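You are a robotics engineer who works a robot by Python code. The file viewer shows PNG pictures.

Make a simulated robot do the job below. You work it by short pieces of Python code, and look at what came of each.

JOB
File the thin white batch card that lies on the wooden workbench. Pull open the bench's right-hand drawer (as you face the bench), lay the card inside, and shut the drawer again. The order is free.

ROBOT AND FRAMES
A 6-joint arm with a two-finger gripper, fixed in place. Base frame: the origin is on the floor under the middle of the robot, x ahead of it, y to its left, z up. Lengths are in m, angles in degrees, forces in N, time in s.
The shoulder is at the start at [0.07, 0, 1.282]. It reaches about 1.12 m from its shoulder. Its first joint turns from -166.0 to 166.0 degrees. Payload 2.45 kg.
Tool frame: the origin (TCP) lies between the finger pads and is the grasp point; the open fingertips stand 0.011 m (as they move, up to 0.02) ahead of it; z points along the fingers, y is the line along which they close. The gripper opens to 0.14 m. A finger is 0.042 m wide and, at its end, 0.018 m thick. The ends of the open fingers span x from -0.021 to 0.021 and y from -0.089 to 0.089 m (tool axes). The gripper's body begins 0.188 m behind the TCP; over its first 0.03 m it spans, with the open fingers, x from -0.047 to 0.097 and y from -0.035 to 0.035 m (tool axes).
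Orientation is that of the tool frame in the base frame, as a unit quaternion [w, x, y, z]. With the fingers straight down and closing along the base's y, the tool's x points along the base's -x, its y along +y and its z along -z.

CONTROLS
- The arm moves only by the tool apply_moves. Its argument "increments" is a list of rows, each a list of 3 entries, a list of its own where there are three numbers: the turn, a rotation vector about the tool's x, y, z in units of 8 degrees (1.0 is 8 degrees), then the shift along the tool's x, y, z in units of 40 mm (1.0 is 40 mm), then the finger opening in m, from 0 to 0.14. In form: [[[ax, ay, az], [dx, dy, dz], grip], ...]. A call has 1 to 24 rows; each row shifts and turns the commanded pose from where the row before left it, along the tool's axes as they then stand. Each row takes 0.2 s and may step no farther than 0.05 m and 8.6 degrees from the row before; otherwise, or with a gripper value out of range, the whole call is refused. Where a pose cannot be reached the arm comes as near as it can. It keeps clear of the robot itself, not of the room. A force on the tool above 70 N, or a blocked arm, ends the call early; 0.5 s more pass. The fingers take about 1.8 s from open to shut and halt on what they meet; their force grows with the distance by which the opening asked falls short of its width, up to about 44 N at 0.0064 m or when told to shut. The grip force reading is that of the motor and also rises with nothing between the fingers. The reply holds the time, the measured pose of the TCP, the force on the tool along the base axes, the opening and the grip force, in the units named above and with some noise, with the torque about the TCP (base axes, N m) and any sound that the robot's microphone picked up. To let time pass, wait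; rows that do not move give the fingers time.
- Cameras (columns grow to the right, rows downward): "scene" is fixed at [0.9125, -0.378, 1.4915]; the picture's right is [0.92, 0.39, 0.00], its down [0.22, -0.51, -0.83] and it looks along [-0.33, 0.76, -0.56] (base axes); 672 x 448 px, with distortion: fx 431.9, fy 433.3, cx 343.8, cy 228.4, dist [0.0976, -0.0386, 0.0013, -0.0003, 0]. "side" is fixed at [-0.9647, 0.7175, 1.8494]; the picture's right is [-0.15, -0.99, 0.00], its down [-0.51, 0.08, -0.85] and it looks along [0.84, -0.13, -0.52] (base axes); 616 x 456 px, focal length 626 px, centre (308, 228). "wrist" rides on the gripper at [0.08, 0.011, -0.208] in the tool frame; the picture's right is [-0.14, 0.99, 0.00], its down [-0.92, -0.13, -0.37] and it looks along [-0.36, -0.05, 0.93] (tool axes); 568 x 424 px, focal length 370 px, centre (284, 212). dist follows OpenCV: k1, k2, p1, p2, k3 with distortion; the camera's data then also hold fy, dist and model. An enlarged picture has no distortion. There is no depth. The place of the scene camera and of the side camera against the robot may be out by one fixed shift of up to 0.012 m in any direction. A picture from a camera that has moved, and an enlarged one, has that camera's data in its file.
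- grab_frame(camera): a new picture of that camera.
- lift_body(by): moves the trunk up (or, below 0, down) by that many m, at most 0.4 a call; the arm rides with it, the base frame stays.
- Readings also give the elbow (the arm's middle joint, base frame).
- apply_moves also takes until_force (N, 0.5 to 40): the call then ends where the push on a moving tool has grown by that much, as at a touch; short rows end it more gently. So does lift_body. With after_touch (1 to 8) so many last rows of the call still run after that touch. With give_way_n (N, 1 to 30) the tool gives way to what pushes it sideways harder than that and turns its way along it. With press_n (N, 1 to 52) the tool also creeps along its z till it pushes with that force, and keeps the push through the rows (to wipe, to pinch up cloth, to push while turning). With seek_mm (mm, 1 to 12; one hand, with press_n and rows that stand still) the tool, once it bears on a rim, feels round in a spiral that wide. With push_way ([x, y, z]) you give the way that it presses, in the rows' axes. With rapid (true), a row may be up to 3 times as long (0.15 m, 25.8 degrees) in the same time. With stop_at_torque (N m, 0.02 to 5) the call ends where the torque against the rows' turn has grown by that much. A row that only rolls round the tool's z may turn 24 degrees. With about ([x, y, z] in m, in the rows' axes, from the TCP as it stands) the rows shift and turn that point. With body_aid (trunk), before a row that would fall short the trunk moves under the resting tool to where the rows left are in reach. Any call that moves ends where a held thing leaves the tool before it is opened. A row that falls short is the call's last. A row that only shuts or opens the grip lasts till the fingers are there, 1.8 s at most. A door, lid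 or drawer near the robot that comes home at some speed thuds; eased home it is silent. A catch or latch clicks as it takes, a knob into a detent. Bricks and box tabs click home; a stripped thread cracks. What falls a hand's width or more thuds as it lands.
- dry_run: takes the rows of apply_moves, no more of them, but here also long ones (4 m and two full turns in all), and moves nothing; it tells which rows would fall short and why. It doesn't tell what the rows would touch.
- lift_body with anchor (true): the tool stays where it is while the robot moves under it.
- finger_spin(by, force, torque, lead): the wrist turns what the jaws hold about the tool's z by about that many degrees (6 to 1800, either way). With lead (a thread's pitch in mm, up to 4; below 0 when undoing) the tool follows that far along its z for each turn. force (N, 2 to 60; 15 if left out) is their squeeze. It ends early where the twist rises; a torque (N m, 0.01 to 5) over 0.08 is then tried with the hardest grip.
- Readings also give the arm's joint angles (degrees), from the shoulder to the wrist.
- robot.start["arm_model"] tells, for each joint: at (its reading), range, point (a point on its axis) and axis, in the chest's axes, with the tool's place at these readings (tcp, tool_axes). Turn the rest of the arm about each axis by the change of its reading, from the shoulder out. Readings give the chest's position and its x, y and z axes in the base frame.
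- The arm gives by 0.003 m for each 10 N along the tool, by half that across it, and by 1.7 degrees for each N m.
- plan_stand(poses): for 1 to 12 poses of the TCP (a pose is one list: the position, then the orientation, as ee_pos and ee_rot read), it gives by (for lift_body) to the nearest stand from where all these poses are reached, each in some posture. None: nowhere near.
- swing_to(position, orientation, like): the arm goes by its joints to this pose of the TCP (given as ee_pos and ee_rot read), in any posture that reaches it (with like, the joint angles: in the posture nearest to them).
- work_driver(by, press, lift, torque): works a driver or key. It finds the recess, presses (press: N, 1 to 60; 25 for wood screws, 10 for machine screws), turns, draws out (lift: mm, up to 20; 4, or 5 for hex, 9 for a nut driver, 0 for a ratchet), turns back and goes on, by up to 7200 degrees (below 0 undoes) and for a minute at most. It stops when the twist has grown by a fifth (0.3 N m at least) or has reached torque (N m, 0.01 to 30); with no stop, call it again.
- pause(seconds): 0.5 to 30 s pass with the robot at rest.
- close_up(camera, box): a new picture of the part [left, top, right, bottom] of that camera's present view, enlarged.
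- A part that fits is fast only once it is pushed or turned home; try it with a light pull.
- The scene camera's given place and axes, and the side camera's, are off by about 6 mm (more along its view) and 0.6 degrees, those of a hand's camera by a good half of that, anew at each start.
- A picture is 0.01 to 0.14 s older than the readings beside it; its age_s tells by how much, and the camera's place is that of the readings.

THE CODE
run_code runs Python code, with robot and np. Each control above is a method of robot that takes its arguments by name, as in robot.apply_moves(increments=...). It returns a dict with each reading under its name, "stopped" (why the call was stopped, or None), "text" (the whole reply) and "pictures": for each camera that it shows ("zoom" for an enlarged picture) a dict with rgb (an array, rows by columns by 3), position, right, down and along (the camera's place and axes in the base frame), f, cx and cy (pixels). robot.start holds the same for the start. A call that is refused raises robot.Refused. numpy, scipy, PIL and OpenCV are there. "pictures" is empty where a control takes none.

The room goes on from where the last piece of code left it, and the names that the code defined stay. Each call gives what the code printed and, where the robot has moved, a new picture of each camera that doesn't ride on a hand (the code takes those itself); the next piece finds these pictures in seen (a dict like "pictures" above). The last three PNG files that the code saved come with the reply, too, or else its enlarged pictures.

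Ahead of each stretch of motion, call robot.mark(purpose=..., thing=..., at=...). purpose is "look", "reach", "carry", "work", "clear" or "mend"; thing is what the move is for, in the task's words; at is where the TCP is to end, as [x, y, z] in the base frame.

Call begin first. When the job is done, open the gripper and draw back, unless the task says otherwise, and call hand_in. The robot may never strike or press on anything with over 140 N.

Request:
begin()

```text
The code runs in /workdir/runs/start0.
time_s: 0.0
ee_pos: [0.3303, 0.5367, 1.167]
ee_rot: [0.0, 0.0, 1.0, 0.0]
contact_force: [-0.3, 1.3, 0.0]
ft_torque: [0.02, 0.01, 0.01]
gripper_width: 0.1398
grasp_force: 0.1
joint angles: [-64.1, 28.8, 0.0, 88.4, 0.0, 62.7, 64.1]
elbow: [0.1747, 0.216, 1.6261]
trunk travel left (down, up): [-0.092, 0.138]
chest position: [0.0395, 0.0008, 1.2811]
chest axes: [[1.0, 0.0, 0.0], [0.0, 1.0, 0.0], [0.0, 0.0, 1.0]]
at 0 s; pictures: scene, side
```

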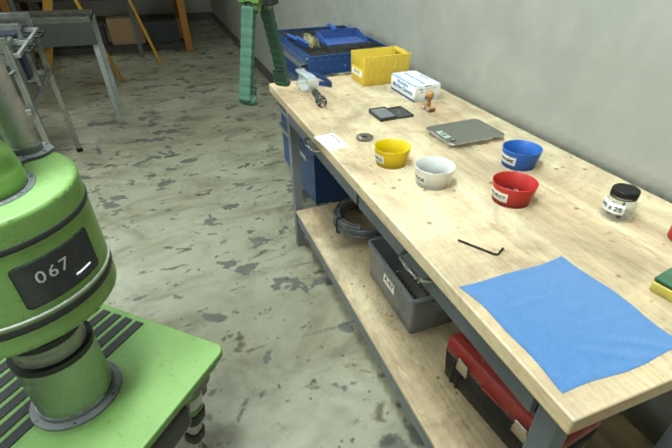

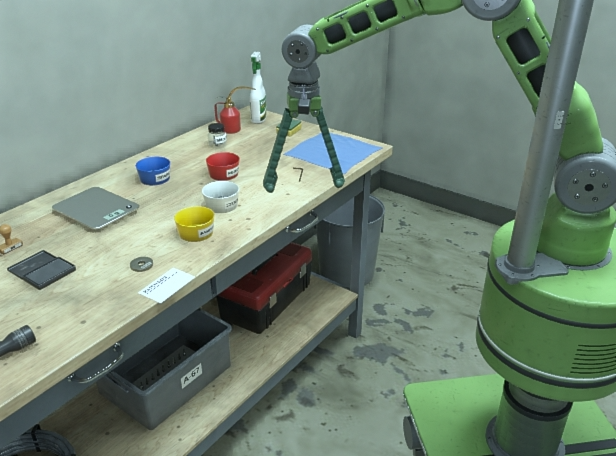

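```python
print(robot.start.keys())
print(robot.start['arm_model'])
for k,p in robot.start['pictures'].items():
    print(k,{a:b for a,b in p.items() if a!='rgb'})
from PIL import Image
def save(p,name):
    Image.fromarray(np.asarray(p['rgb']).astype(np.uint8)).save(name)
z1=robot.close_up(camera='side',box=[110,240,230,330])['pictures']['zoom']
z2=robot.close_up(camera='scene',box=[280,110,400,190])['pictures']['zoom']
w0=robot.grab_frame(camera='wrist')['pictures']['wrist']
for p in (z1,z2,w0): print({a:b for a,b in p.items() if a!='rgb'}, p['rgb'].shape)
save(z1,'z1.png');save(z2,'z2.png');save(w0,'w0.png')
```

```text
dict_keys(['stopped', 'text', 'time_s', 'ee_pos', 'ee_rot', 'contact_force', 'ft_torque', 'gripper_width', 'grasp_force', 'joint angles', 'elbow', 'trunk travel left (down, up)', 'chest position', 'chest axes', 'pictures', 'arm_model'])
{'at': [-64.09, 28.85, 0.0, 88.4, 0.01, 62.74, 64.07], 'range': [[-164.0, 164.0], [-84.0, 118.0], [0.0, 0.0], [2.0, 147.0], [-164.0, 164.0], [-115.0, 115.0], [-172.0, 172.0]], 'point': [[0.03, 0.0, -0.175], [0.03, 0.0, 0.0], [0.0563, 0.0542, 0.1093], [0.1331, 0.2121, 0.3451], [0.1888, 0.3268, 0.3244], [0.2903, 0.5356, 0.2048], [0.2902, 0.5356, 0.1348]], 'axis': [[0.0, 0.0, -1.0], [-0.8994, 0.437, 0.0], [0.0, 0.0, 0.0], [-0.8994, 0.437, 0.0], [0.3885, 0.7996, -0.4579], [-0.8994, 0.4371, 0.0002], [-0.0002, 0.0001, -1.0]], 'slides': [False, False, False, False, False, False, False], 'tcp': [0.2902, 0.5357, -0.1152], 'tool_axes': [[-1.0, -0.0001, 0.0002], [-0.0001, 1.0, 0.0001], [-0.0002, 0.0001, -1.0]]}
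scene {'position': array([ 0.9125, -0.378 ,  1.4915]), 'right': array([0.919 , 0.3941, 0.    ]), 'down': array([ 0.2199, -0.5128, -0.8299]), 'along': array([-0.3271,  0.7627, -0.5579]), 'f': 431.9, 'cx': 343.8, 'cy': 228.4, 'fy': 433.3, 'dist': array([ 0.0976, -0.0386,  0.0013, -0.0003,  0.    ]), 'model': 'radial', 'age_s': 0.106}
wrist {'position': array([0.2511, 0.5471, 1.3738]), 'right': array([ 1.371e-01,  9.905e-01, -5.000e-04]), 'down': array([ 0.9207, -0.1272,  0.3689]), 'along': array([ 0.3653, -0.051 , -0.9295]), 'f': 370.1, 'cx': 284.0, 'cy': 212.0, 'age_s': 0.113}
side {'position': array([-0.9647,  0.7175,  1.8494]), 'right': array([-0.1539, -0.9881,  0.    ]), 'down': array([-0.5148,  0.0802, -0.8535]), 'along': array([ 0.8434, -0.1313, -0.521 ]), 'f': 626.4, 'cx': 308.0, 'cy': 228.0, 'age_s': 0.098}
{'position': array([-0.9647,  0.7175,  1.8494]), 'right': array([-0.1539, -0.9881,  0.    ]), 'down': array([-0.5148,  0.0802, -0.8535]), 'along': array([ 0.8434, -0.1313, -0.521 ]), 'f': 3173.9, 'cx': 1007.2, 'cy': -60.8, 'age_s': 0.098} (456, 616, 3)
{'position': array([ 0.9125, -0.378 ,  1.4915]), 'right': array([0.919 , 0.3941, 0.    ]), 'down': array([ 0.2199, -0.5128, -0.8299]), 'along': array([-0.3271,  0.7627, -0.5579]), 'f': 2424.6, 'cx': 357.0, 'cy': 660.5, 'age_s': 0.106} (448, 672, 3)
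{'position': array([0.2511, 0.5471, 1.3738]), 'right': array([ 1.371e-01,  9.905e-01, -5.000e-04]), 'down': array([ 0.9207, -0.1272,  0.3689]), 'along': array([ 0.3653, -0.051 , -0.9295]), 'f': 370.1, 'cx': 284.0, 'cy': 212.0, 'age_s': 0.113} (424, 568, 3)
at 0 s; pictures: z1.png, z2.png, w0.png
```

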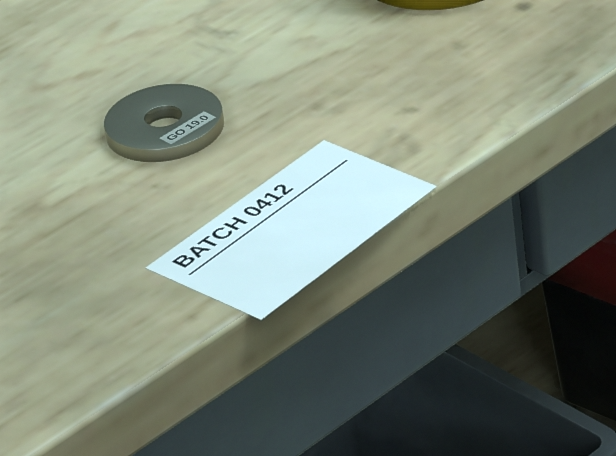

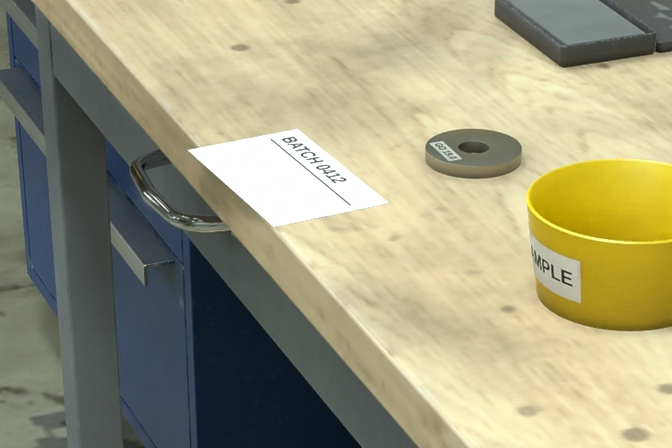

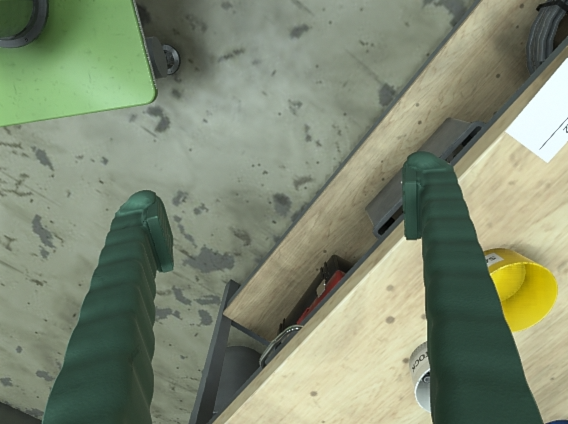

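```python
import cv2
from scipy.spatial.transform import Rotation as Rot
def ray(p,u,v):
    f=p['f'];fy=p.get('fy',f)
    if 'dist' in p:
        K=np.array([[f,0,p['cx']],[0,fy,p['cy']],[0,0,1]])
        x,y=cv2.undistortPoints(np.array([[[u,v]]],float),K,np.array(p['dist']))[0,0]
    else:
        x=(u-p['cx'])/f;y=(v-p['cy'])/fy
    d=np.array(p['right'])*x+np.array(p['down'])*y+np.array(p['along'])
    return np.array(p['position']),d/np.linalg.norm(d)
def tri(*obs):
    A=np.zeros((3,3));b=np.zeros(3);rs=[ray(*o) for o in obs]
    for o,d in rs:
        M=np.eye(3)-np.outer(d,d);A+=M;b+=M@o
    x=np.linalg.solve(A,b)
    return x,[round(float(np.linalg.norm(np.cross(x-o,d))),4) for o,d in rs]
def onz(p,u,v,z):
    o,d=ray(p,u,v);return o+d*(z-o[2])/d[2]
def proj(p,X):
    q=np.array(X)-p['position'];x=q@p['right']/(q@p['along']);y=q@p['down']/(q@p['along'])
    if 'dist' in p:
        k1,k2,p1,p2,k3=p['dist'];r=x*x+y*y;s=1+k1*r+k2*r*r+k3*r**3
        x,y=x*s+2*p1*x*y+p2*(r+2*x*x),y*s+p1*(r+2*y*y)+2*p2*x*y
    return np.array([p['cx']+p['f']*x,p['cy']+p.get('fy',p['f'])*y])
np.set_printoptions(precision=4,suppress=True)
cs=[((146,268),(297,128.5)),((325,140),(388.5,203)),((437,186.5),(274,226)),((261,320),(188,150))]
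C=[]
for a,b in cs:
    x,e=tri((z1,*a),(z2,*b));C.append(x);print(x,e)
C=np.array(C);print([np.linalg.norm(C[i]-C[(i+1)%4]) for i in range(4)])
print(tri((z1,325,140),(z2,388.5,203),(w0,547,162.5)),tri((z1,437,186.5),(z2,274,226),(w0,505.5,131)))
z3=robot.close_up(camera='side',box=[255,185,360,263])['pictures']['zoom']
z4=robot.close_up(camera='scene',box=[360,225,480,305])['pictures']['zoom']
z5=robot.close_up(camera='wrist',box=[220,300,340,390])['pictures']['zoom']
save(z3,'z3.png');save(z4,'z4.png');save(z5,'z5.png')
```

```text
[0.3061 0.9394 0.9189] [0.0005, 0.0005]
[0.4028 0.8572 0.9179] [0.0002, 0.0002]
[0.3542 0.8011 0.9174] [0.0005, 0.0005]
[0.2579 0.8831 0.918 ] [0.0005, 0.0005]
[np.float64(0.1268913936231955), np.float64(0.07423864739861667), np.float64(0.1265843098491683), np.float64(0.07418753374444245)]
(array([0.4053, 0.8571, 0.9184]), [0.002, 0.0022, 0.0036]) (array([0.3575, 0.8014, 0.9179]), [0.0028, 0.0028, 0.0048])
at 0 s; pictures: z3.png, z4.png, z5.png
```

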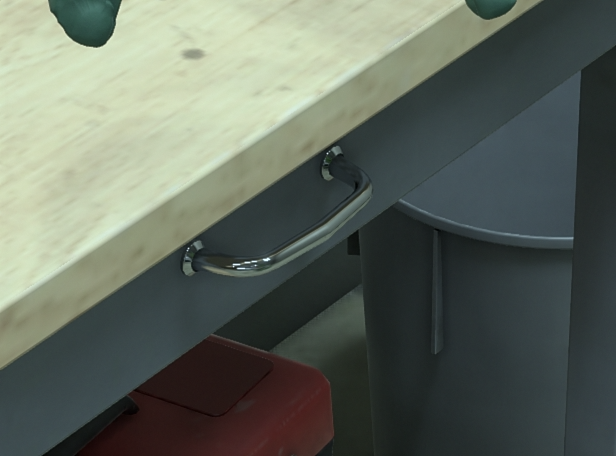

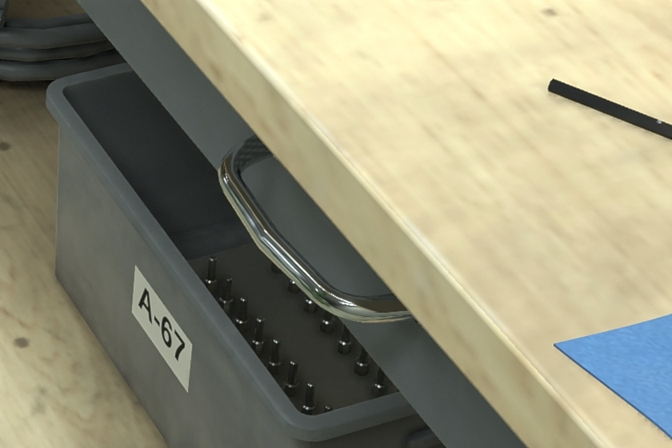

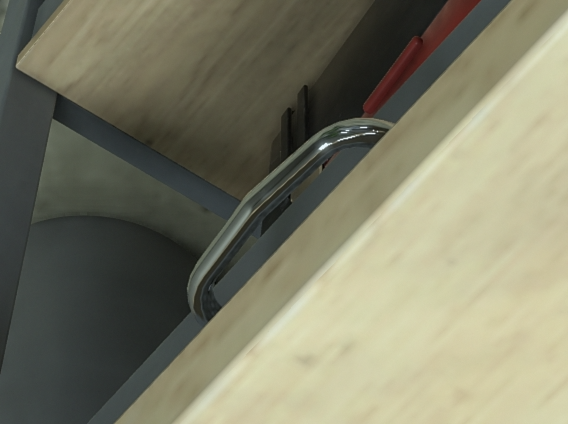

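```python
z6=robot.close_up(camera='side',box=[310,120,415,198])['pictures']['zoom']
z7=robot.close_up(camera='scene',box=[510,365,630,445])['pictures']['zoom']
z8=robot.close_up(camera='side',box=[170,235,280,317])['pictures']['zoom']
save(z6,'z6.png');save(z7,'z7.png');save(z8,'z8.png')
```

```text
at 0 s; pictures: z6.png, z7.png, z8.png
```

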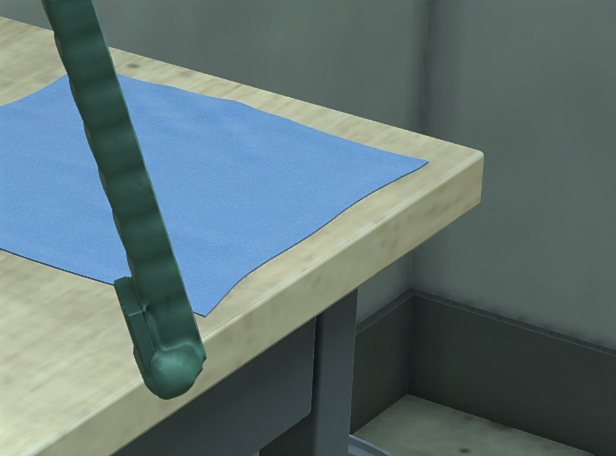

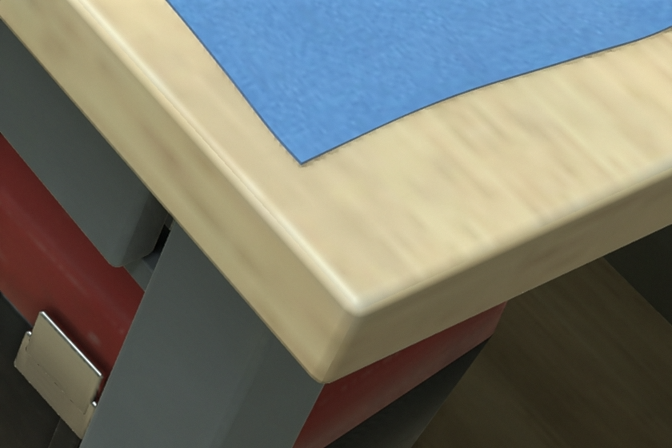

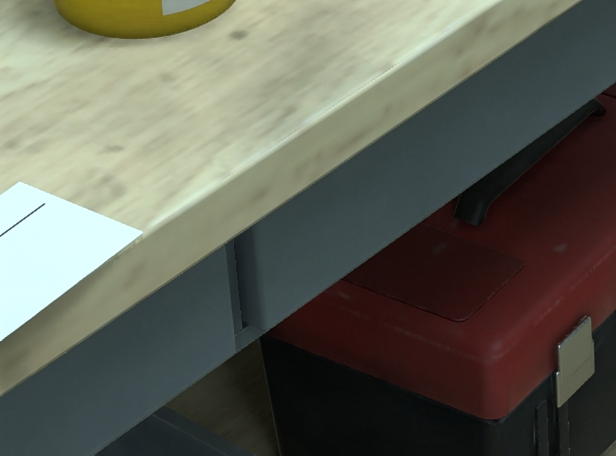

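```python
print('corner top',tri((z6,484,153),(z7,356,311)))
print('corner bot',tri((z6,481,202),(z7,325,383)))
print('cloth',tri((z6,429,161.5),(z7,302,163)))
print('cloth2',tri((z6,205,316),(z4,555,344)))
print('drawer front br',tri((z6,311,413),(z7,113,267)))
print('knot',tri((z3,193,54),(z4,549,12)))
E=[]
for p,u,v in [(z6,484,153),(z6,50,430),(z3,5,309),(z3,440,18),(z8,500,2),(z8,150,229),(z1,10,450),(z1,612,66),(z7,356,311),(z7,60,5),(z4,600,385),(z4,205,8),(z2,440,440),(z2,60,8)]:
    x=onz(p,u,v,0.916);E.append(x);print(x)
E=np.array(E);m=E.mean(0);U,S,Vt=np.linalg.svd(E-m);print(Vt[0],(E-m)@Vt[1])
```

```text
corner top (array([1.0627, 0.0907, 0.9167]), [0.0003, 0.0003])
corner bot (array([1.0632, 0.0908, 0.8838]), [0.0012, 0.0012])
cloth (array([1.0485, 0.1297, 0.9198]), [0.0002, 0.0002])
cloth2 (array([0.866 , 0.3083, 0.917 ]), [0.0, 0.0])
drawer front br (array([1.0293, 0.2021, 0.7613]), [0.0013, 0.0013])
knot (array([0.8148, 0.5162, 0.9012]), [0.017, 0.017])
[1.0636 0.0902 0.916 ]
[0.7466 0.4181 0.916 ]
[0.5167 0.6345 0.916 ]
[0.7772 0.3749 0.916 ]
[0.5281 0.6228 0.916 ]
[0.3578 0.798  0.916 ]
[0.1821 0.9898 0.916 ]
[0.4511 0.709  0.916 ]
[1.063  0.0916 0.916 ]
[0.9847 0.1626 0.916 ]
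[0.8843 0.2943 0.916 ]
[0.6874 0.4663 0.916 ]
[0.536  0.6036 0.916 ]
[0.0544 1.0883 0.916 ]
[-0.708   0.7062  0.    ] [-0.002   0.0063 -0.0029 -0.0026 -0.0031  0.0007  0.0124  0.0036 -0.0014
 -0.0064  0.0159 -0.0013 -0.0111 -0.0081]
at 0 s; pictures: none, as the robot has not moved
```

```python
from PIL import ImageDraw
def setframe(ang,O_):
    global a_,n_,O,B
    t=np.radians(ang);a_=np.array([np.cos(t),np.sin(t),0]);n_=np.array([-np.sin(t),np.cos(t),0]);O=np.array(O_,float)
    B=np.stack([a_,n_,[0,0,1]],1)
setframe(-45.1,[1.0627,0.0907,0])
def W(s,d,z): return O+B@np.array([s,d,z])
def Bf(X): return B.T@(np.array(X)-O)
def projv(p,X):
    q=X-p['position'];zz=q@p['along'];x=q@p['right']/zz;y=q@p['down']/zz
    if 'dist' in p:
        k1,k2,p1,p2,k3=p['dist'];r=x*x+y*y;s=1+k1*r+k2*r*r+k3*r**3
        x,y=x*s+2*p1*x*y+p2*(r+2*x*x),y*s+p1*(r+2*y*y)+2*p2*x*y
    return (p['cx']+p['f']*x).astype(np.float32),(p['cy']+p.get('fy',p['f'])*y).astype(np.float32)
def ortho(p,z,s0,s1,d0,d1,res=0.0003,grid=0.02):
    S,D=np.meshgrid(np.arange(s0,s1,res),np.arange(d1,d0,-res))
    X=O+S[...,None]*a_+D[...,None]*n_+np.array([0,0,z])
    u,v=projv(p,X);im=Image.fromarray(cv2.remap(np.asarray(p['rgb']).astype(np.uint8),u,v,cv2.INTER_LINEAR));dr=ImageDraw.Draw(im)
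    for s in np.arange(np.ceil(s0/grid)*grid,s1,grid):
        for d in np.arange(np.ceil(d0/grid)*grid,d1,grid):
            x,y=(s-s0)/res,(d1-d)/res;dr.line([x-3,y,x+3,y],fill='red');dr.line([x,y-3,x,y+3],fill='red')
        dr.text(((s-s0)/res,0),'%.2f'%s,fill='red')
    for d in np.arange(np.ceil(d0/grid)*grid,d1,grid): dr.text((0,(d1-d)/res),'%.2f'%d,fill='red')
    return im
print([Bf(c) for c in C])
ortho(z1,0.918,-1.2,-0.92,-0.05,0.16).save('o1.png')
ortho(z2,0.918,-1.2,-0.92,-0.05,0.16).save('o2.png')
ortho(w0,0.918,-1.1,-0.3,-0.2,0.3,res=0.001,grid=0.05).save('o3.png')
```

```text
[array([-1.1352,  0.0632,  0.9189]), array([-1.0088,  0.0736,  0.9179]), array([-1.0033, -0.0004,  0.9174]), array([-1.1294, -0.0107,  0.918 ])]
at 0 s; pictures: o1.png, o2.png, o3.png
```

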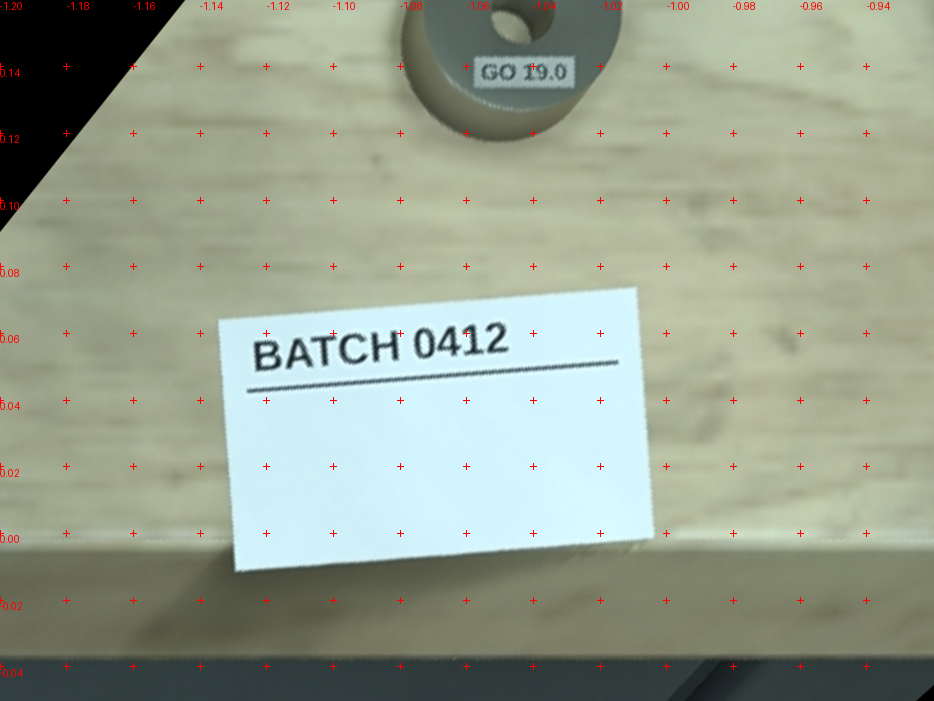

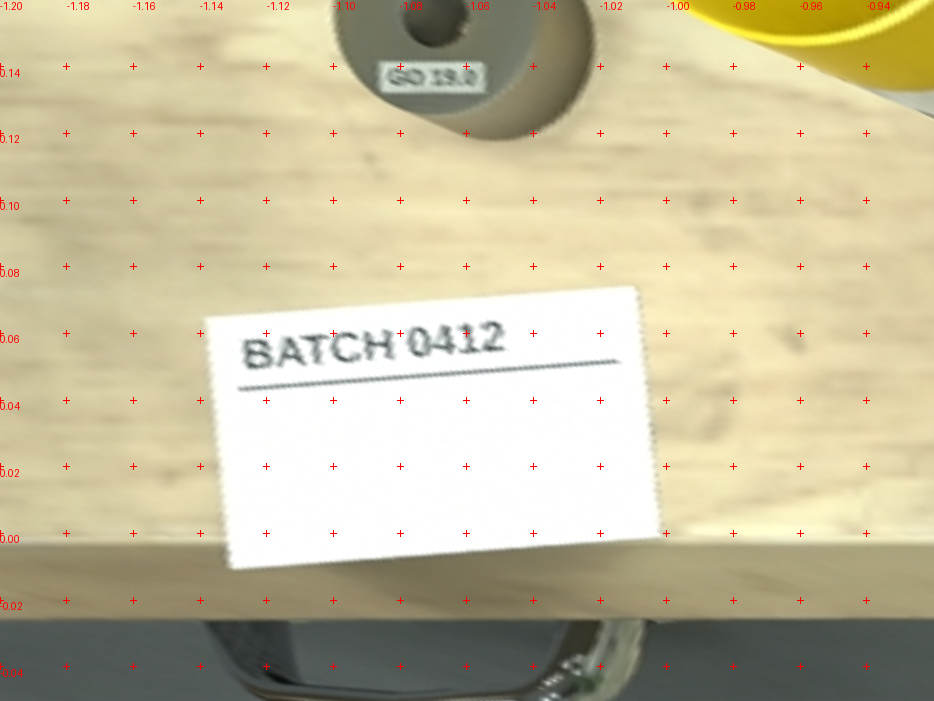

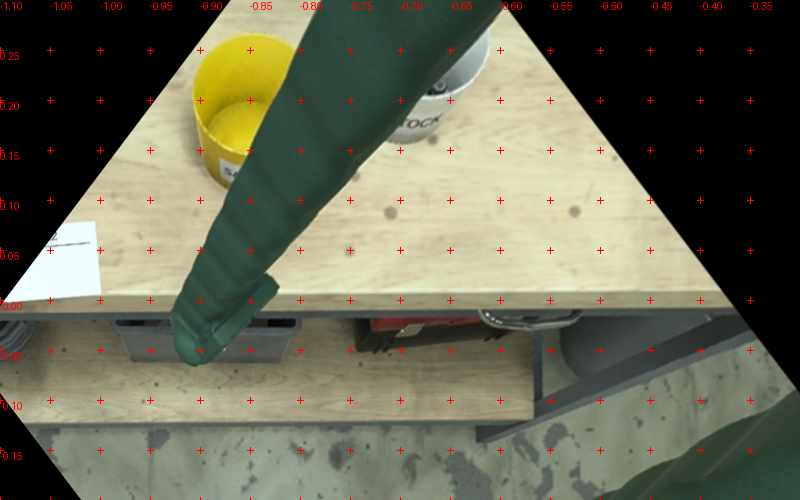

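```python
def line_dz(*obs):
    A=[];b=[]
    for p,u,v in obs:
        o,d=ray(p,u,v);o=Bf(o)[1:];d=(B.T@d)[1:];d/=np.linalg.norm(d);nn=np.array([-d[1],d[0]]);A.append(nn);b.append(nn@o)
    x=np.linalg.lstsq(np.array(A),np.array(b),rcond=None)[0];return x,np.array(A)@x-b,np.array(A)
def ond(p,u,v,dd):
    o,d=ray(p,u,v);o=Bf(o);d=B.T@d;return o+d*(dd-o[1])/d[1]
print('bar mid',line_dz((z3,322,231),(z4,268,240)),line_dz((z3,322,231),(z4,268,240),(z5,252,207)))
x,e=tri((z3,322,231),(z4,268,240));print(Bf(x),e)
x,e=tri((z3,322,231),(z4,268,240),(z5,252,207));print(Bf(x),e)
print('front br',Bf([1.0293, 0.2021, 0.7613]))
for dd in (0.045,0.05,0.055):
    print(dd,ond(z3,191,258,dd),ond(z3,331,163,dd),'left edge',ond(z8,260,333,dd),'right',ond(z6,311,413,dd),'bottom',ond(z3,300,272,dd),ond(z4,150,90,dd))
print('robot in bench frame',Bf([0.07,0,1.282]),'tcp',Bf(robot.start['ee_pos']))
for k in ('scene','side'): print(k,Bf(robot.start['pictures'][k]['position']))
z9=robot.close_up(camera='side',box=[230,60,400,210])['pictures']['zoom']
z10=robot.close_up(camera='scene',box=[180,0,350,115])['pictures']['zoom']
z11=robot.close_up(camera='side',box=[30,320,160,410])['pictures']['zoom']
save(z9,'z9.png');save(z10,'z10.png');save(z11,'z11.png')
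```

```text
bar mid (array([0.0173, 0.8139]), array([0., 0.]), array([[0.7155, 0.6986],
       [0.8305, 0.5571]])) (array([0.0364, 0.7921]), array([-0.0015,  0.0037, -0.0022]), array([[0.7155, 0.6986],
       [0.8305, 0.5571],
       [0.8939, 0.4482]]))
[-0.4886  0.0157  0.8159] [0.0002, 0.0002]
[-0.4911  0.0202  0.8149] [0.0052, 0.003, 0.0074]
front br [-0.1025  0.055   0.7613]
0.045 [-0.567   0.045   0.8265] [-0.4396  0.045   0.8258] left edge [-0.8943  0.045   0.7715] right [-0.1175  0.045   0.7698] bottom [-0.4689  0.045   0.7688] [-0.6585  0.045   0.7762]
0.05 [-0.5607  0.05    0.8216] [-0.4327  0.05    0.8208] left edge [-0.8895  0.05    0.7663] right [-0.1091  0.05    0.7646] bottom [-0.4622  0.05    0.7636] [-0.6676  0.05    0.7688]
0.055 [-0.5544  0.055   0.8166] [-0.4258  0.055   0.8159] left edge [-0.8848  0.055   0.7611] right [-0.1006  0.055   0.7594] bottom [-0.4554  0.055   0.7584] [-0.6768  0.055   0.7614]
robot in bench frame [-0.6365 -0.7672  1.282 ] tcp [-0.8329 -0.204   1.167 ]
scene [ 0.226  -0.4372  1.4915]
side [-1.8751 -0.9936  1.8494]
at 0 s; pictures: z9.png, z10.png, z11.png
```

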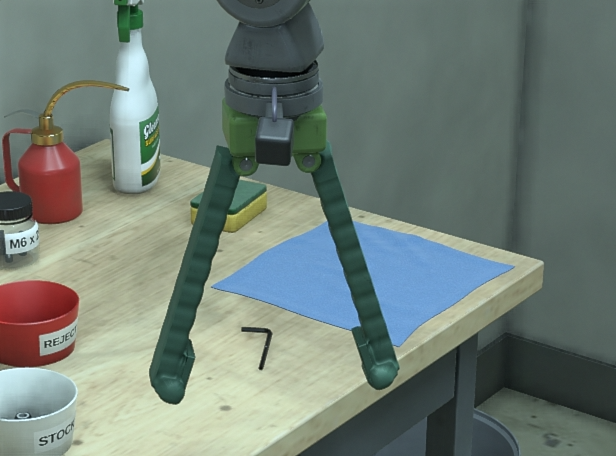

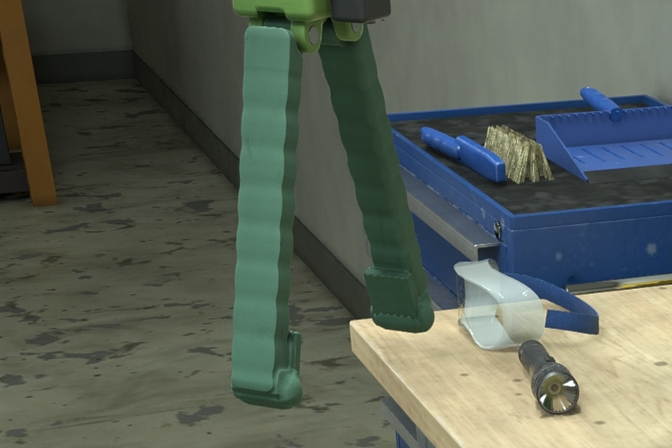

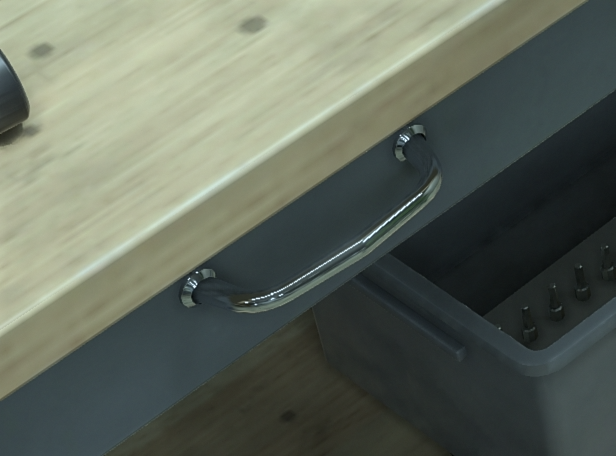

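```python
from scipy.optimize import least_squares
from scipy.spatial.transform import Slerp
AM=robot.start['arm_model'];chest=np.array(robot.start['chest position'])
def q2R(q): return Rot.from_quat([q[1],q[2],q[3],q[0]]).as_matrix()
def R2q(R): x,y,z,w=Rot.from_matrix(R).as_quat();return [float(w),float(x),float(y),float(z)]
def fk(q,pts=False):
    R=np.eye(3);t=np.zeros(3);P=[]
    for i in range(7):
        ax=np.array(AM['axis'][i]);p=np.array(AM['point'][i]);P.append(chest+R@p+t)
        if np.linalg.norm(ax)<.5: continue
        Ri=Rot.from_rotvec(ax/np.linalg.norm(ax)*np.radians(q[i]-AM['at'][i])).as_matrix()
        t=t+R@(p-Ri@p);R=R@Ri
    out=(chest+R@np.array(AM['tcp'])+t,R@np.array(AM['tool_axes']).T)
    return out+(P,) if pts else out
def ik(p,R,q0):
    idx=[0,1,3,4,5,6]
    def f(x):
        q=np.zeros(7);q[idx]=x;pp,RR=fk(q);return np.r_[(pp-p)*3,Rot.from_matrix(RR@R.T).as_rotvec()]
    r=least_squares(f,np.array(q0,float)[idx]);q=np.zeros(7);q[idx]=r.x;return q,r.cost
def Rtool(pitch,yaw=0):
    p=np.radians(pitch);z=np.array([0,np.cos(p),-np.sin(p)]);y=np.array([0,np.sin(p),np.cos(p)]);x=np.cross(y,z)
    return B@Rot.from_euler('z',yaw,degrees=True).as_matrix()@np.stack([x,y,z],1)
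q0=np.array(robot.start['joint angles']);print(fk(q0))
for name,pos,pi in [('pre',(-.49,-.06,.845),20),('handle',(-.49,.02,.816),20),('open',(-.49,-.23,.816),20),('open30',(-.49,-.23,.816),30),('release',(-.49,-.28,.835),20),('drag',(-1.066,0.01,.89),10),('pinch',(-1.066,-.025,.918),0),('lift',(-1.0,-.1,1.0),5),('lay',(-.6,-.03,.81),40)]:
    q,c=ik(W(*pos),Rtool(pi),[-40,70,0,90,0,-55,90]);P=fk(q,True)[2];print(name,q.round(0),round(c,6),'wrist',P[5],'elbow',P[3])
def rows_from(poses,p0,R0):
    rows=[];p,R=np.array(p0),R0
    for pp,RR,g in poses:
        rv=np.degrees(Rot.from_matrix(R.T@RR).as_rotvec())/8;dv=R.T@(pp-p)/0.04
        rows.append([[float(v) for v in rv],[float(v) for v in dv],float(g)]);p,R=pp,RR
    return rows
qpre,_=ik(W(-.49,-.07,.849),Rtool(20),[-40,70,0,90,0,-55,90])
N=16;ts=np.linspace(0,1,N+1)[1:];ss=ts*ts*(3-2*ts)
poses=[fk(q0+(qpre-q0)*s)+(0.14+(0.045-0.14)*min(1,t*1.3),) for s,t in zip(ss,ts)]
rows=rows_from(poses,*fk(q0))
for (p,R,g),r in zip(poses,rows): print(Bf(p),round(np.linalg.norm(r[0])*8,1),round(np.linalg.norm(r[1])*.04,3))
print(robot.dry_run(increments=rows))
```

```text
(array([0.3298, 0.5368, 1.1664]), array([[-1.    ,  0.0002,  0.0006],
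       [ 0.0002,  1.    ,  0.0014],
       [-0.0006,  0.0014, -1.    ]]))
pre [-25.  76.   0. 107. -20. -73.  89.] 0.0 wrist [0.4613 0.1832 0.9544] elbow [0.4447 0.1754 1.34  ]
handle [-28.  82.   0.  91. -18. -63.  92.] 0.0 wrist [0.518  0.2396 0.9254] elbow [0.438  0.197  1.3007]
open [-13.  84.   0. 123. -30. -93.  76.] 0.0 wrist [0.3409 0.0631 0.9254] elbow [0.4768 0.0944 1.2854]
open30 [-15.  76.   0. 127. -26. -81.  79.] 0.0 wrist [0.3576 0.0798 0.976 ] elbow [0.4679 0.1101 1.3447]
release [ -7.  84.   0. 130. -36. -97.  70.] 0.0 wrist [0.3055 0.0278 0.9444] elbow [0.4847 0.0484 1.2857]
drag [-88.  86.   0.  66.  50. -61.  69.] 0.0 wrist [0.0941 0.6304 0.9455] elbow [0.0858 0.4183 1.268 ]
pinch [-90.  88.   0.  70.  48. -74.  74.] 0.0 wrist [0.0659 0.6022 0.9179] elbow [0.067  0.4181 1.2573]
lift [-91.  68.   0. 103.  47. -79.  83.] 0.0 wrist [0.0602 0.5034 1.0278] elbow [0.0621 0.4014 1.4002]
lay [-41.  69.   0. 103.  -5. -42.  91.] 0.0 wrist [0.4443 0.3215 1.0157] elbow [0.3759 0.263  1.3911]
[-0.8298 -0.197   1.1595] 1.0 0.011
[-0.8191 -0.1772  1.1404] 2.8 0.03
[-0.8013 -0.1483  1.1117] 4.3 0.044
[-0.7764 -0.1145  1.0763] 5.4 0.055
[-0.7453 -0.08    1.0372] 6.3 0.061
[-0.7096 -0.0489  0.9973] 6.8 0.062
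[-0.672  -0.0244  0.9593] 7.1 0.059
[-0.635  -0.0087  0.9253] 7.3 0.053
[-0.6008 -0.0022  0.897 ] 7.3 0.045
[-0.571  -0.0044  0.8755] 7.2 0.037
[-0.546  -0.0135  0.8608] 6.9 0.03
[-0.526  -0.027   0.8523] 6.4 0.026
[-0.5105 -0.0423  0.8486] 5.6 0.022
[-0.4993 -0.0563  0.848 ] 4.4 0.018
[-0.4924 -0.0663  0.8486] 2.9 0.012
[-0.49  -0.07   0.849] 1.0 0.004
{'stopped': None, 'text': 'every row is in reach', 'every row is in reach': '', 'pictures': {}}
at 0 s; pictures: scene, side
```

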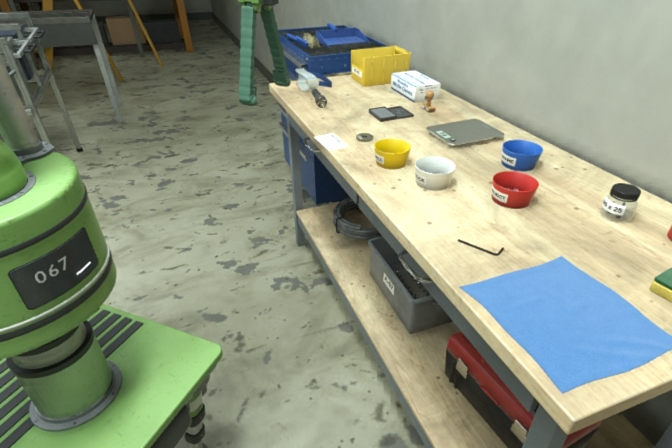

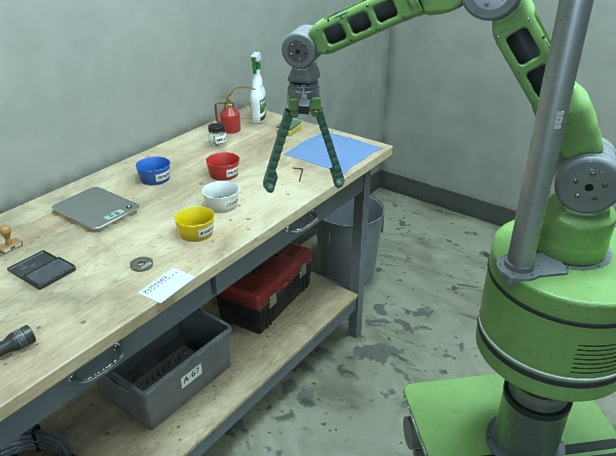

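```python
state=dict(robot.start)
def upd(r):
    for k in ('ee_pos','ee_rot','joint angles','gripper_width','chest position'):
        if k in r: state[k]=r[k]
    global chest
    chest=np.array(state['chest position'])
def cur(): return np.array(state['ee_pos']),q2R(state['ee_rot'])
def show(r):
    upd(r);p,R=cur();print(r['text']);print('bench',Bf(p),'z axis',B.T@R[:,2],'y axis',B.T@R[:,1],'F',B.T@np.array(r['contact_force']))
def arm_for(p,qw,qg):
    def f(x): return fk([x[0],x[1],0,x[2],*qw])[0]-p
    x=least_squares(f,[qg[0],qg[1],qg[3]]).x;return np.array([x[0],x[1],0,x[2],*qw])
def ease(N,a=0.25):
    t=np.linspace(0,1,2001);v=np.minimum(1,np.minimum(t,1-t)/a);s=np.cumsum(v);s/=s[-1]
    return np.interp(np.linspace(0,1,N+1)[1:],t,s)
p0,R0=cur();p1=W(-.49,-.07,.849)
poses=[];q=q0
for s in ease(18):
    qw=q0[4:]+(qpre[4:]-q0[4:])*s;qw[0]=qpre[4]*max(0,(s-0.5)/0.5)**1.5
    q=arm_for(p0+(p1-p0)*s-n_*0.02*np.sin(np.pi*s),qw,q);poses.append(fk(q)+(0.14+(0.045-0.14)*min(1,s*1.2),))
rows=rows_from(poses,p0,R0)
for (p,R,g),r in zip(poses,rows): print(Bf(p),round(np.linalg.norm(r[0])*8,1),round(np.linalg.norm(r[1])*.04,3),round(g,3))
print(robot.dry_run(increments=rows)['text'])
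ext=poses+[(W(-.49,.02,.816),Rtool(20),.045),(W(-.49,-.1,.816),Rtool(20),.045),(W(-.49,-.22,.816),Rtool(20),.045),(W(-.49,-.27,.835),Rtool(20),.045),(W(-.55,-.29,.93),Rtool(20),.045)]
print(robot.dry_run(increments=rows_from(ext,p0,R0))['text'])
```

```text
[-0.8301 -0.2034  1.1644] 0.9 0.004 0.139
[-0.8216 -0.2016  1.1565] 2.1 0.012 0.136
[-0.8074 -0.1986  1.1434] 3.5 0.02 0.132
[-0.7876 -0.1943  1.125 ] 4.9 0.027 0.125
[-0.7629 -0.1886  1.1021] 6.1 0.034 0.117
[-0.7375 -0.182   1.0786] 6.2 0.035 0.108
[-0.7121 -0.1747  1.055 ] 6.1 0.035 0.1
[-0.6867 -0.1663  1.0314] 6.0 0.036 0.091
[-0.6613 -0.1569  1.0079] 6.0 0.036 0.083
[-0.6359 -0.1465  0.9843] 5.4 0.036 0.075
[-0.6105 -0.135   0.9608] 5.1 0.037 0.066
[-0.5851 -0.1225  0.9372] 5.3 0.037 0.058
[-0.5597 -0.1092  0.9137] 5.9 0.037 0.049
[-0.5351 -0.0956  0.8908] 6.5 0.036 0.045
[-0.5153 -0.0845  0.8725] 5.9 0.029 0.045
[-0.5012 -0.0764  0.8594] 4.7 0.021 0.045
[-0.4928 -0.0716  0.8516] 3.1 0.012 0.045
[-0.49  -0.07   0.849] 1.1 0.004 0.045
every row is in reach
every row is in reach
at 0 s; pictures: scene, side
```

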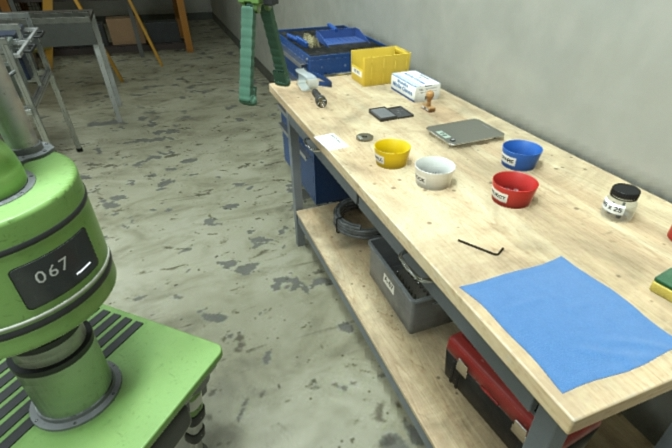

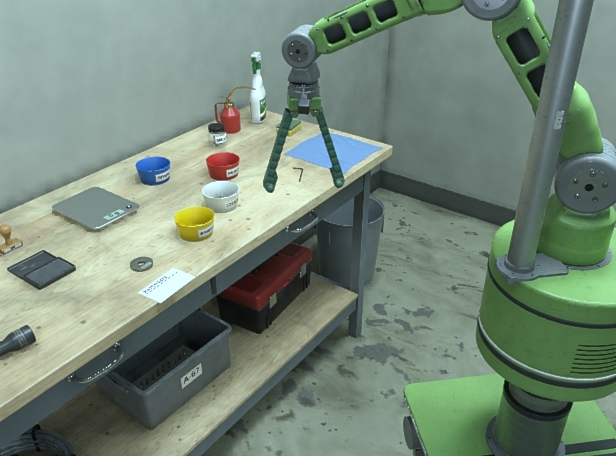

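```python
robot.mark(purpose='reach',thing="right-hand drawer's handle",at=[float(v) for v in W(-.49,.02,.816)])
r=robot.apply_moves(increments=rows);show(r)
w1=robot.grab_frame(camera='wrist')['pictures']['wrist'];save(w1,'w1.png')
za=robot.close_up(camera='side',box=[270,175,390,264])['pictures']['zoom'];save(za,'za.png')
zb=robot.close_up(camera='scene',box=[310,215,450,308])['pictures']['zoom'];save(zb,'zb.png')
```

```text
time_s: 4.1
ee_pos: [0.6672, 0.3869, 0.8513]
ee_rot: [0.221, 0.315, 0.757, 0.529]
contact_force: [0.2, 0.4, -0.6]
ft_torque: [-0.02, 0.02, 0.01]
gripper_width: 0.0446
grasp_force: 0.0
joint angles: [-24.7, 75.7, 0.0, 109.0, -19.5, -74.3, 88.3]
elbow: [0.4432, 0.1717, 1.3455]
joints allow a turn about the tool's z of: [80.0, -260.0]
trunk travel left (down, up): [-0.092, 0.138]
chest position: [0.0395, 0.0006, 1.2812]
chest axes: [[1.0, 0.0, 0.0], [0.0, 1.0, 0.0001], [0.0, -0.0001, 1.0]]
bench [-0.489  -0.0711  0.8513] z axis [ 0.0027  0.9392 -0.3433] y axis [-0.0004  0.3433  0.9392] F [-0.1422  0.424  -0.6   ]
at 4 s; pictures: scene, side, w1.png, za.png, zb.png
```

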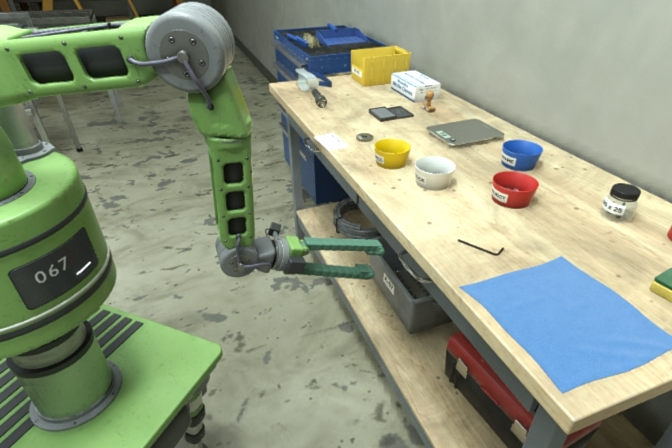

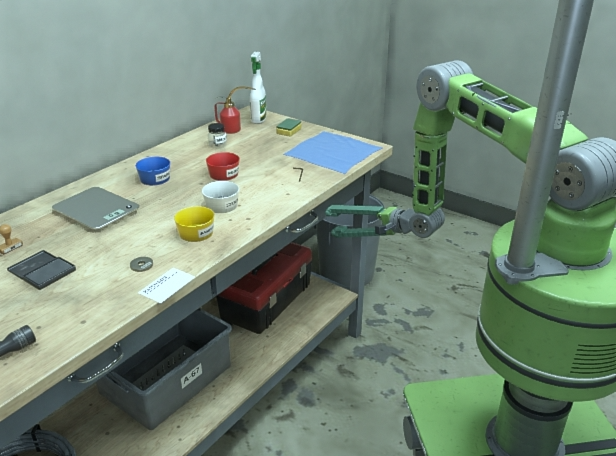

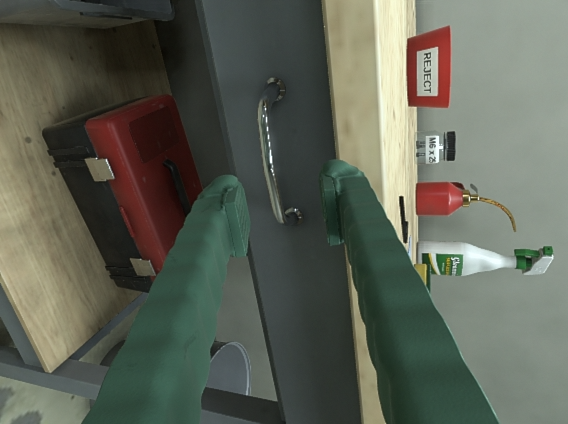

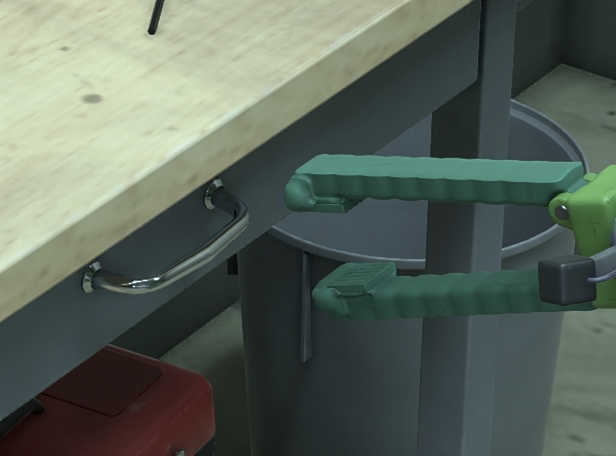

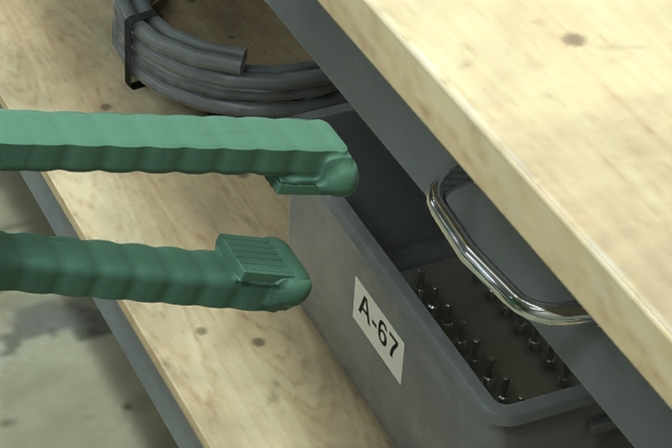

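```python
wz=robot.close_up(camera='wrist',box=[170,60,440,265])['pictures']['zoom'];save(wz,'wz.png')
zc=robot.close_up(camera='side',box=[320,198,375,239])['pictures']['zoom'];save(zc,'zc.png')
zd=robot.close_up(camera='scene',box=[330,235,405,285])['pictures']['zoom'];save(zd,'zd.png')
print(Bf(w1['position']))
print('bar',line_dz((w1,266,165),(z5,252,207)))
print('bar',line_dz((w1,266,165),(z3,322,231),(z4,268,240)))
for dd in (0.055,0.06,0.065): print(ond(w1,275,89,dd),ond(w1,293,216,dd))
print('edge',line_dz((w1,378,100),(z5,370,220)),'under',line_dz((w1,330,100),(z5,452,63)))
ptool=cur()
```

```text
[-0.5708 -0.2606  0.931 ]
bar (array([0.0388, 0.7924]), array([0., 0.]), array([[0.4202, 0.9074],
       [0.8939, 0.4482]]))
bar (array([0.0304, 0.7971]), array([ 0.0008, -0.0023,  0.0016]), array([[0.4202, 0.9074],
       [0.7155, 0.6986],
       [0.8305, 0.5571]]))
[-0.5514  0.055   0.8051] [-0.4303  0.055   0.805 ]
[-0.5511  0.06    0.8032] [-0.4281  0.06    0.803 ]
[-0.5508  0.065   0.8012] [-0.4259  0.065   0.8011]
edge (array([0.0225, 0.8961]), array([0., 0.]), array([[0.1223, 0.9925],
       [0.8665, 0.4992]])) under (array([0.0227, 0.8609]), array([0., 0.]), array([[0.2401, 0.9707],
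       [0.881 , 0.4731]]))
at 4 s; pictures: wz.png, zc.png, zd.png
```

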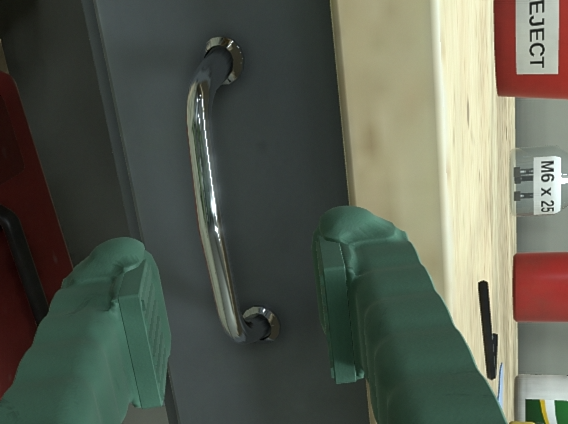

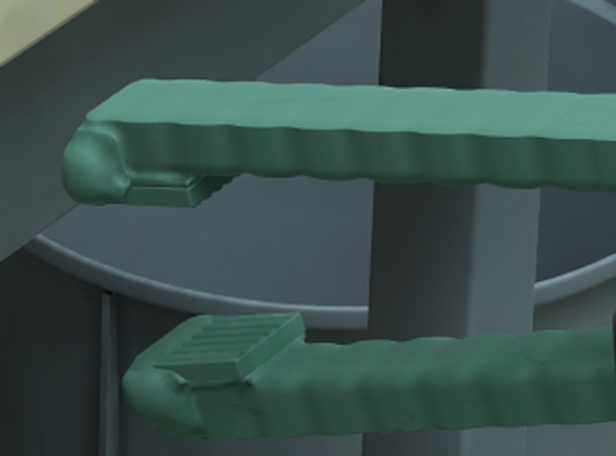

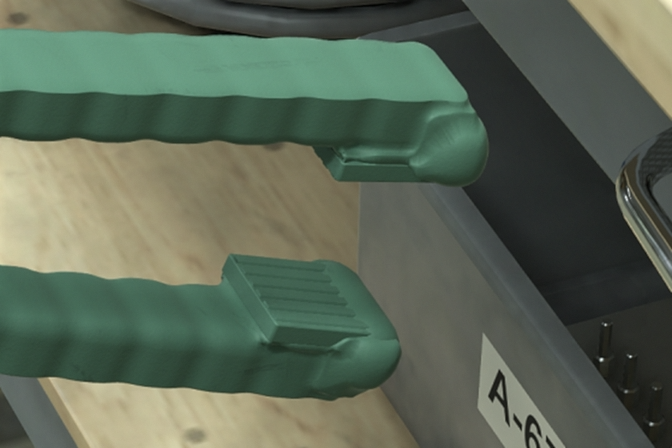

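```python
p,R=ptool
for a,b in [((236,362),(231,254)),((302,313),(278,326)),((196,316),(372,334))]:
    x,e=tri((zc,*a),(zd,*b));print('tool',R.T@(x-p),e,Bf(x))
def ontool(pc,u,v,ax,val,pose):
    p,R=pose;o,d=ray(pc,u,v);o=R.T@(o-p);d=R.T@d;return o+d*(val-o[ax])/d[ax]
print('wrist lower pad rear corners',ontool(wz,137,296,1,-0.0223,ptool),ontool(wz,164,404,1,-0.0223,ptool))
for zz in (-0.015,-0.02):
  print('z',zz,[ontool(wz,u,v,2,zz,ptool) for u,v in [(137,296),(164,404),(328,270),(336,383)]])
print('posts',[ (Bf(tri((wz,*a),(z3,*b))[0]),tri((wz,*a),(z3,*b))[1]) for a,b in [((223,60),(191,258)),((261,324),(331,163))]])
wz2=robot.close_up(camera='wrist',box=[205,150,365,270])['pictures']['zoom'];save(wz2,'wz2.png')
```

```text
tool [ 0.0202 -0.0145 -0.0419] [0.0013, 0.0013] [-0.5093 -0.1154  0.852 ]
tool [-0.0119 -0.0145 -0.0424] [0.0013, 0.0013] [-0.4772 -0.1159  0.8522]
tool [-0.0085 -0.0156 -0.0095] [0.0012, 0.0012] [-0.4805 -0.0854  0.84  ]
wrist lower pad rear corners [ 0.0235 -0.0223 -0.0388] [-0.0087 -0.0223 -0.0323]
z -0.015 [array([ 0.0152, -0.0269, -0.015 ]), array([-0.0177, -0.0255, -0.015 ]), array([ 0.0153,  0.024 , -0.015 ]), array([-0.0179,  0.023 , -0.015 ])]
z -0.02 [array([ 0.0169, -0.0259, -0.02  ]), array([-0.0151, -0.0246, -0.02  ]), array([ 0.017 ,  0.0236, -0.02  ]), array([-0.0153,  0.0226, -0.02  ])]
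posts [(array([-0.5495,  0.059 ,  0.808 ]), [0.0041, 0.0041]), (array([-0.4267,  0.0558,  0.8102]), [0.0053, 0.0053])]
at 4 s; pictures: wz2.png
```

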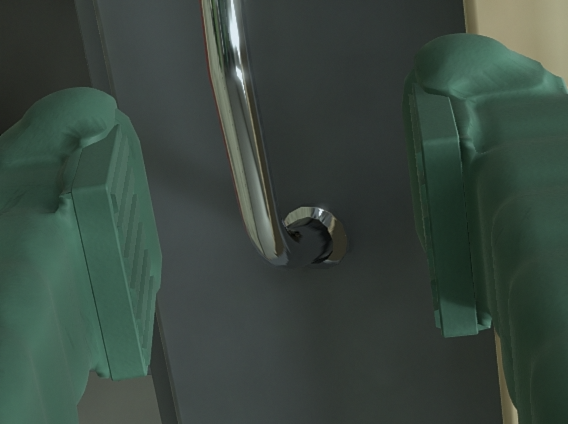

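```python
pose0=(np.array(robot.start['ee_pos']),q2R(robot.start['ee_rot']))
def tag(p,cam): p['cam']=cam;return p
for p in (z1,z3,z6,z8,z9,z11,za,zc): tag(p,'side')
for p in (z2,z4,z7,z10,zb,zd): tag(p,'scene')
for p in (w0,z5,w1,wz,wz2): tag(p,'wrist')
IDX={'side':0,'scene':6,'wrist':12}
def corr(p,x=None):
    x=CAL if x is None else x
    i=IDX[p['cam']];M=np.stack([p['right'],p['down'],p['along']],1);M2=M@Rot.from_rotvec(x[i+3:i+6]).as_matrix()
    q=dict(p);q['position']=p['position']+M@x[i:i+3]+(x[18:21] if p['cam']!='wrist' else 0)
    q['right'],q['down'],q['along']=M2.T;return q
PT={'c0':[(z1,146,268),(z2,297,128.5)],'c1':[(z1,325,140),(z2,388.5,203),(w0,547,162.5)],'c2':[(z1,437,186.5),(z2,274,226),(w0,505.5,131)],'c3':[(z1,261,320),(z2,188,150)],
'corner':[(z6,484,153),(z7,356,311)],'cloth':[(z6,429,161.5),(z7,302,163)],'cloth2':[(z6,205,316),(z4,555,344)],
'post1':[(wz,224,60),(z3,191,258)],'post2':[(wz,262,324),(z3,331,163)],'barmid':[(z3,322,231),(z4,268,240),(z5,252,207),(wz,205,222)],
'padA':[(zc,236,362),(zd,231,254),(wz2,106,187)],'padB':[(zc,302,313),(zd,278,326),(wz2,148,374)],'padC':[(zc,193,207),(wz2,423,143)],'padD':[(zd,339,181),(wz2,445,336)]}
def bundle():
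    names=[k for k in PT if not k.startswith('pad')]
    X0=np.concatenate([tri(*PT[k])[0] for k in names])
    def f(x):
        res=[]
        for i,sc in ((0,1),(6,1),(12,.55)):
            res+=list(x[i:i+3]/(np.array([.004,.004,.007])*sc))+list(x[i+3:i+6]/(np.radians(.4)*sc))
        res+=list(x[18:21]/.006)
        px,py,pz=x[21:24];res+=[(px-.016)/.002,(py-.0235)/.002,(pz+.02)/.006]
        pts={k:x[24+3*j:27+3*j] for j,k in enumerate(names)}
        for k,(sx,sy) in {'padA':(1,-1),'padB':(-1,-1),'padC':(1,1),'padD':(-1,1)}.items(): pts[k]=ptool[0]+ptool[1]@np.array([sx*px,sy*py,pz])
        for k,X in pts.items():
            for p,u,v in PT[k]:
                pc=corr(p,x);dist=np.linalg.norm(X-pc['position']);sig=(0.002 if k=='barmid' else 0.0008)*p['f']/dist
                res+=list((proj(pc,X)-[u,v])/sig)
        return np.array(res)
    r=least_squares(f,np.r_[np.zeros(21),.016,.0235,-.02,X0],x_scale=0.005)
    print('cost',r.cost,'pad',r.x[21:24]);print(r.x[:21].reshape(-1,3))
    for j,k in enumerate(names): print(k,Bf(r.x[24+3*j:27+3*j]))
    return r.x
CAL=bundle()
print('edge',line_dz((corr(w1),378,100),(corr(z5),370,220))[0],'under',line_dz((corr(w1),330,100),(corr(z5),452,63))[0])
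```

```text
cost 6.4756788775379395 pad [ 0.0159  0.0233 -0.0214]
[[-0.0015  0.0012  0.0005]
 [-0.003  -0.0049 -0.0011]
 [ 0.0027  0.0016 -0.0064]
 [-0.0051  0.0053 -0.0032]
 [ 0.0013  0.0015  0.0039]
 [ 0.0014  0.0002  0.0016]
 [ 0.0074  0.0004 -0.0028]]
c0 [-1.1338  0.0806  0.9043]
c1 [-1.007   0.091   0.9035]
c2 [-1.0014  0.0164  0.9032]
c3 [-1.1277  0.0058  0.9034]
corner [0.01   0.022  0.8986]
cloth [-0.0284  0.0395  0.9022]
cloth2 [-0.2878  0.0337  0.9015]
post1 [-0.5477  0.0763  0.7989]
post2 [-0.4195  0.0757  0.7991]
barmid [-0.4844  0.0348  0.7986]
edge [0.0223 0.8965] under [0.0226 0.8617]
at 4 s; pictures: none, as the robot has not moved
```

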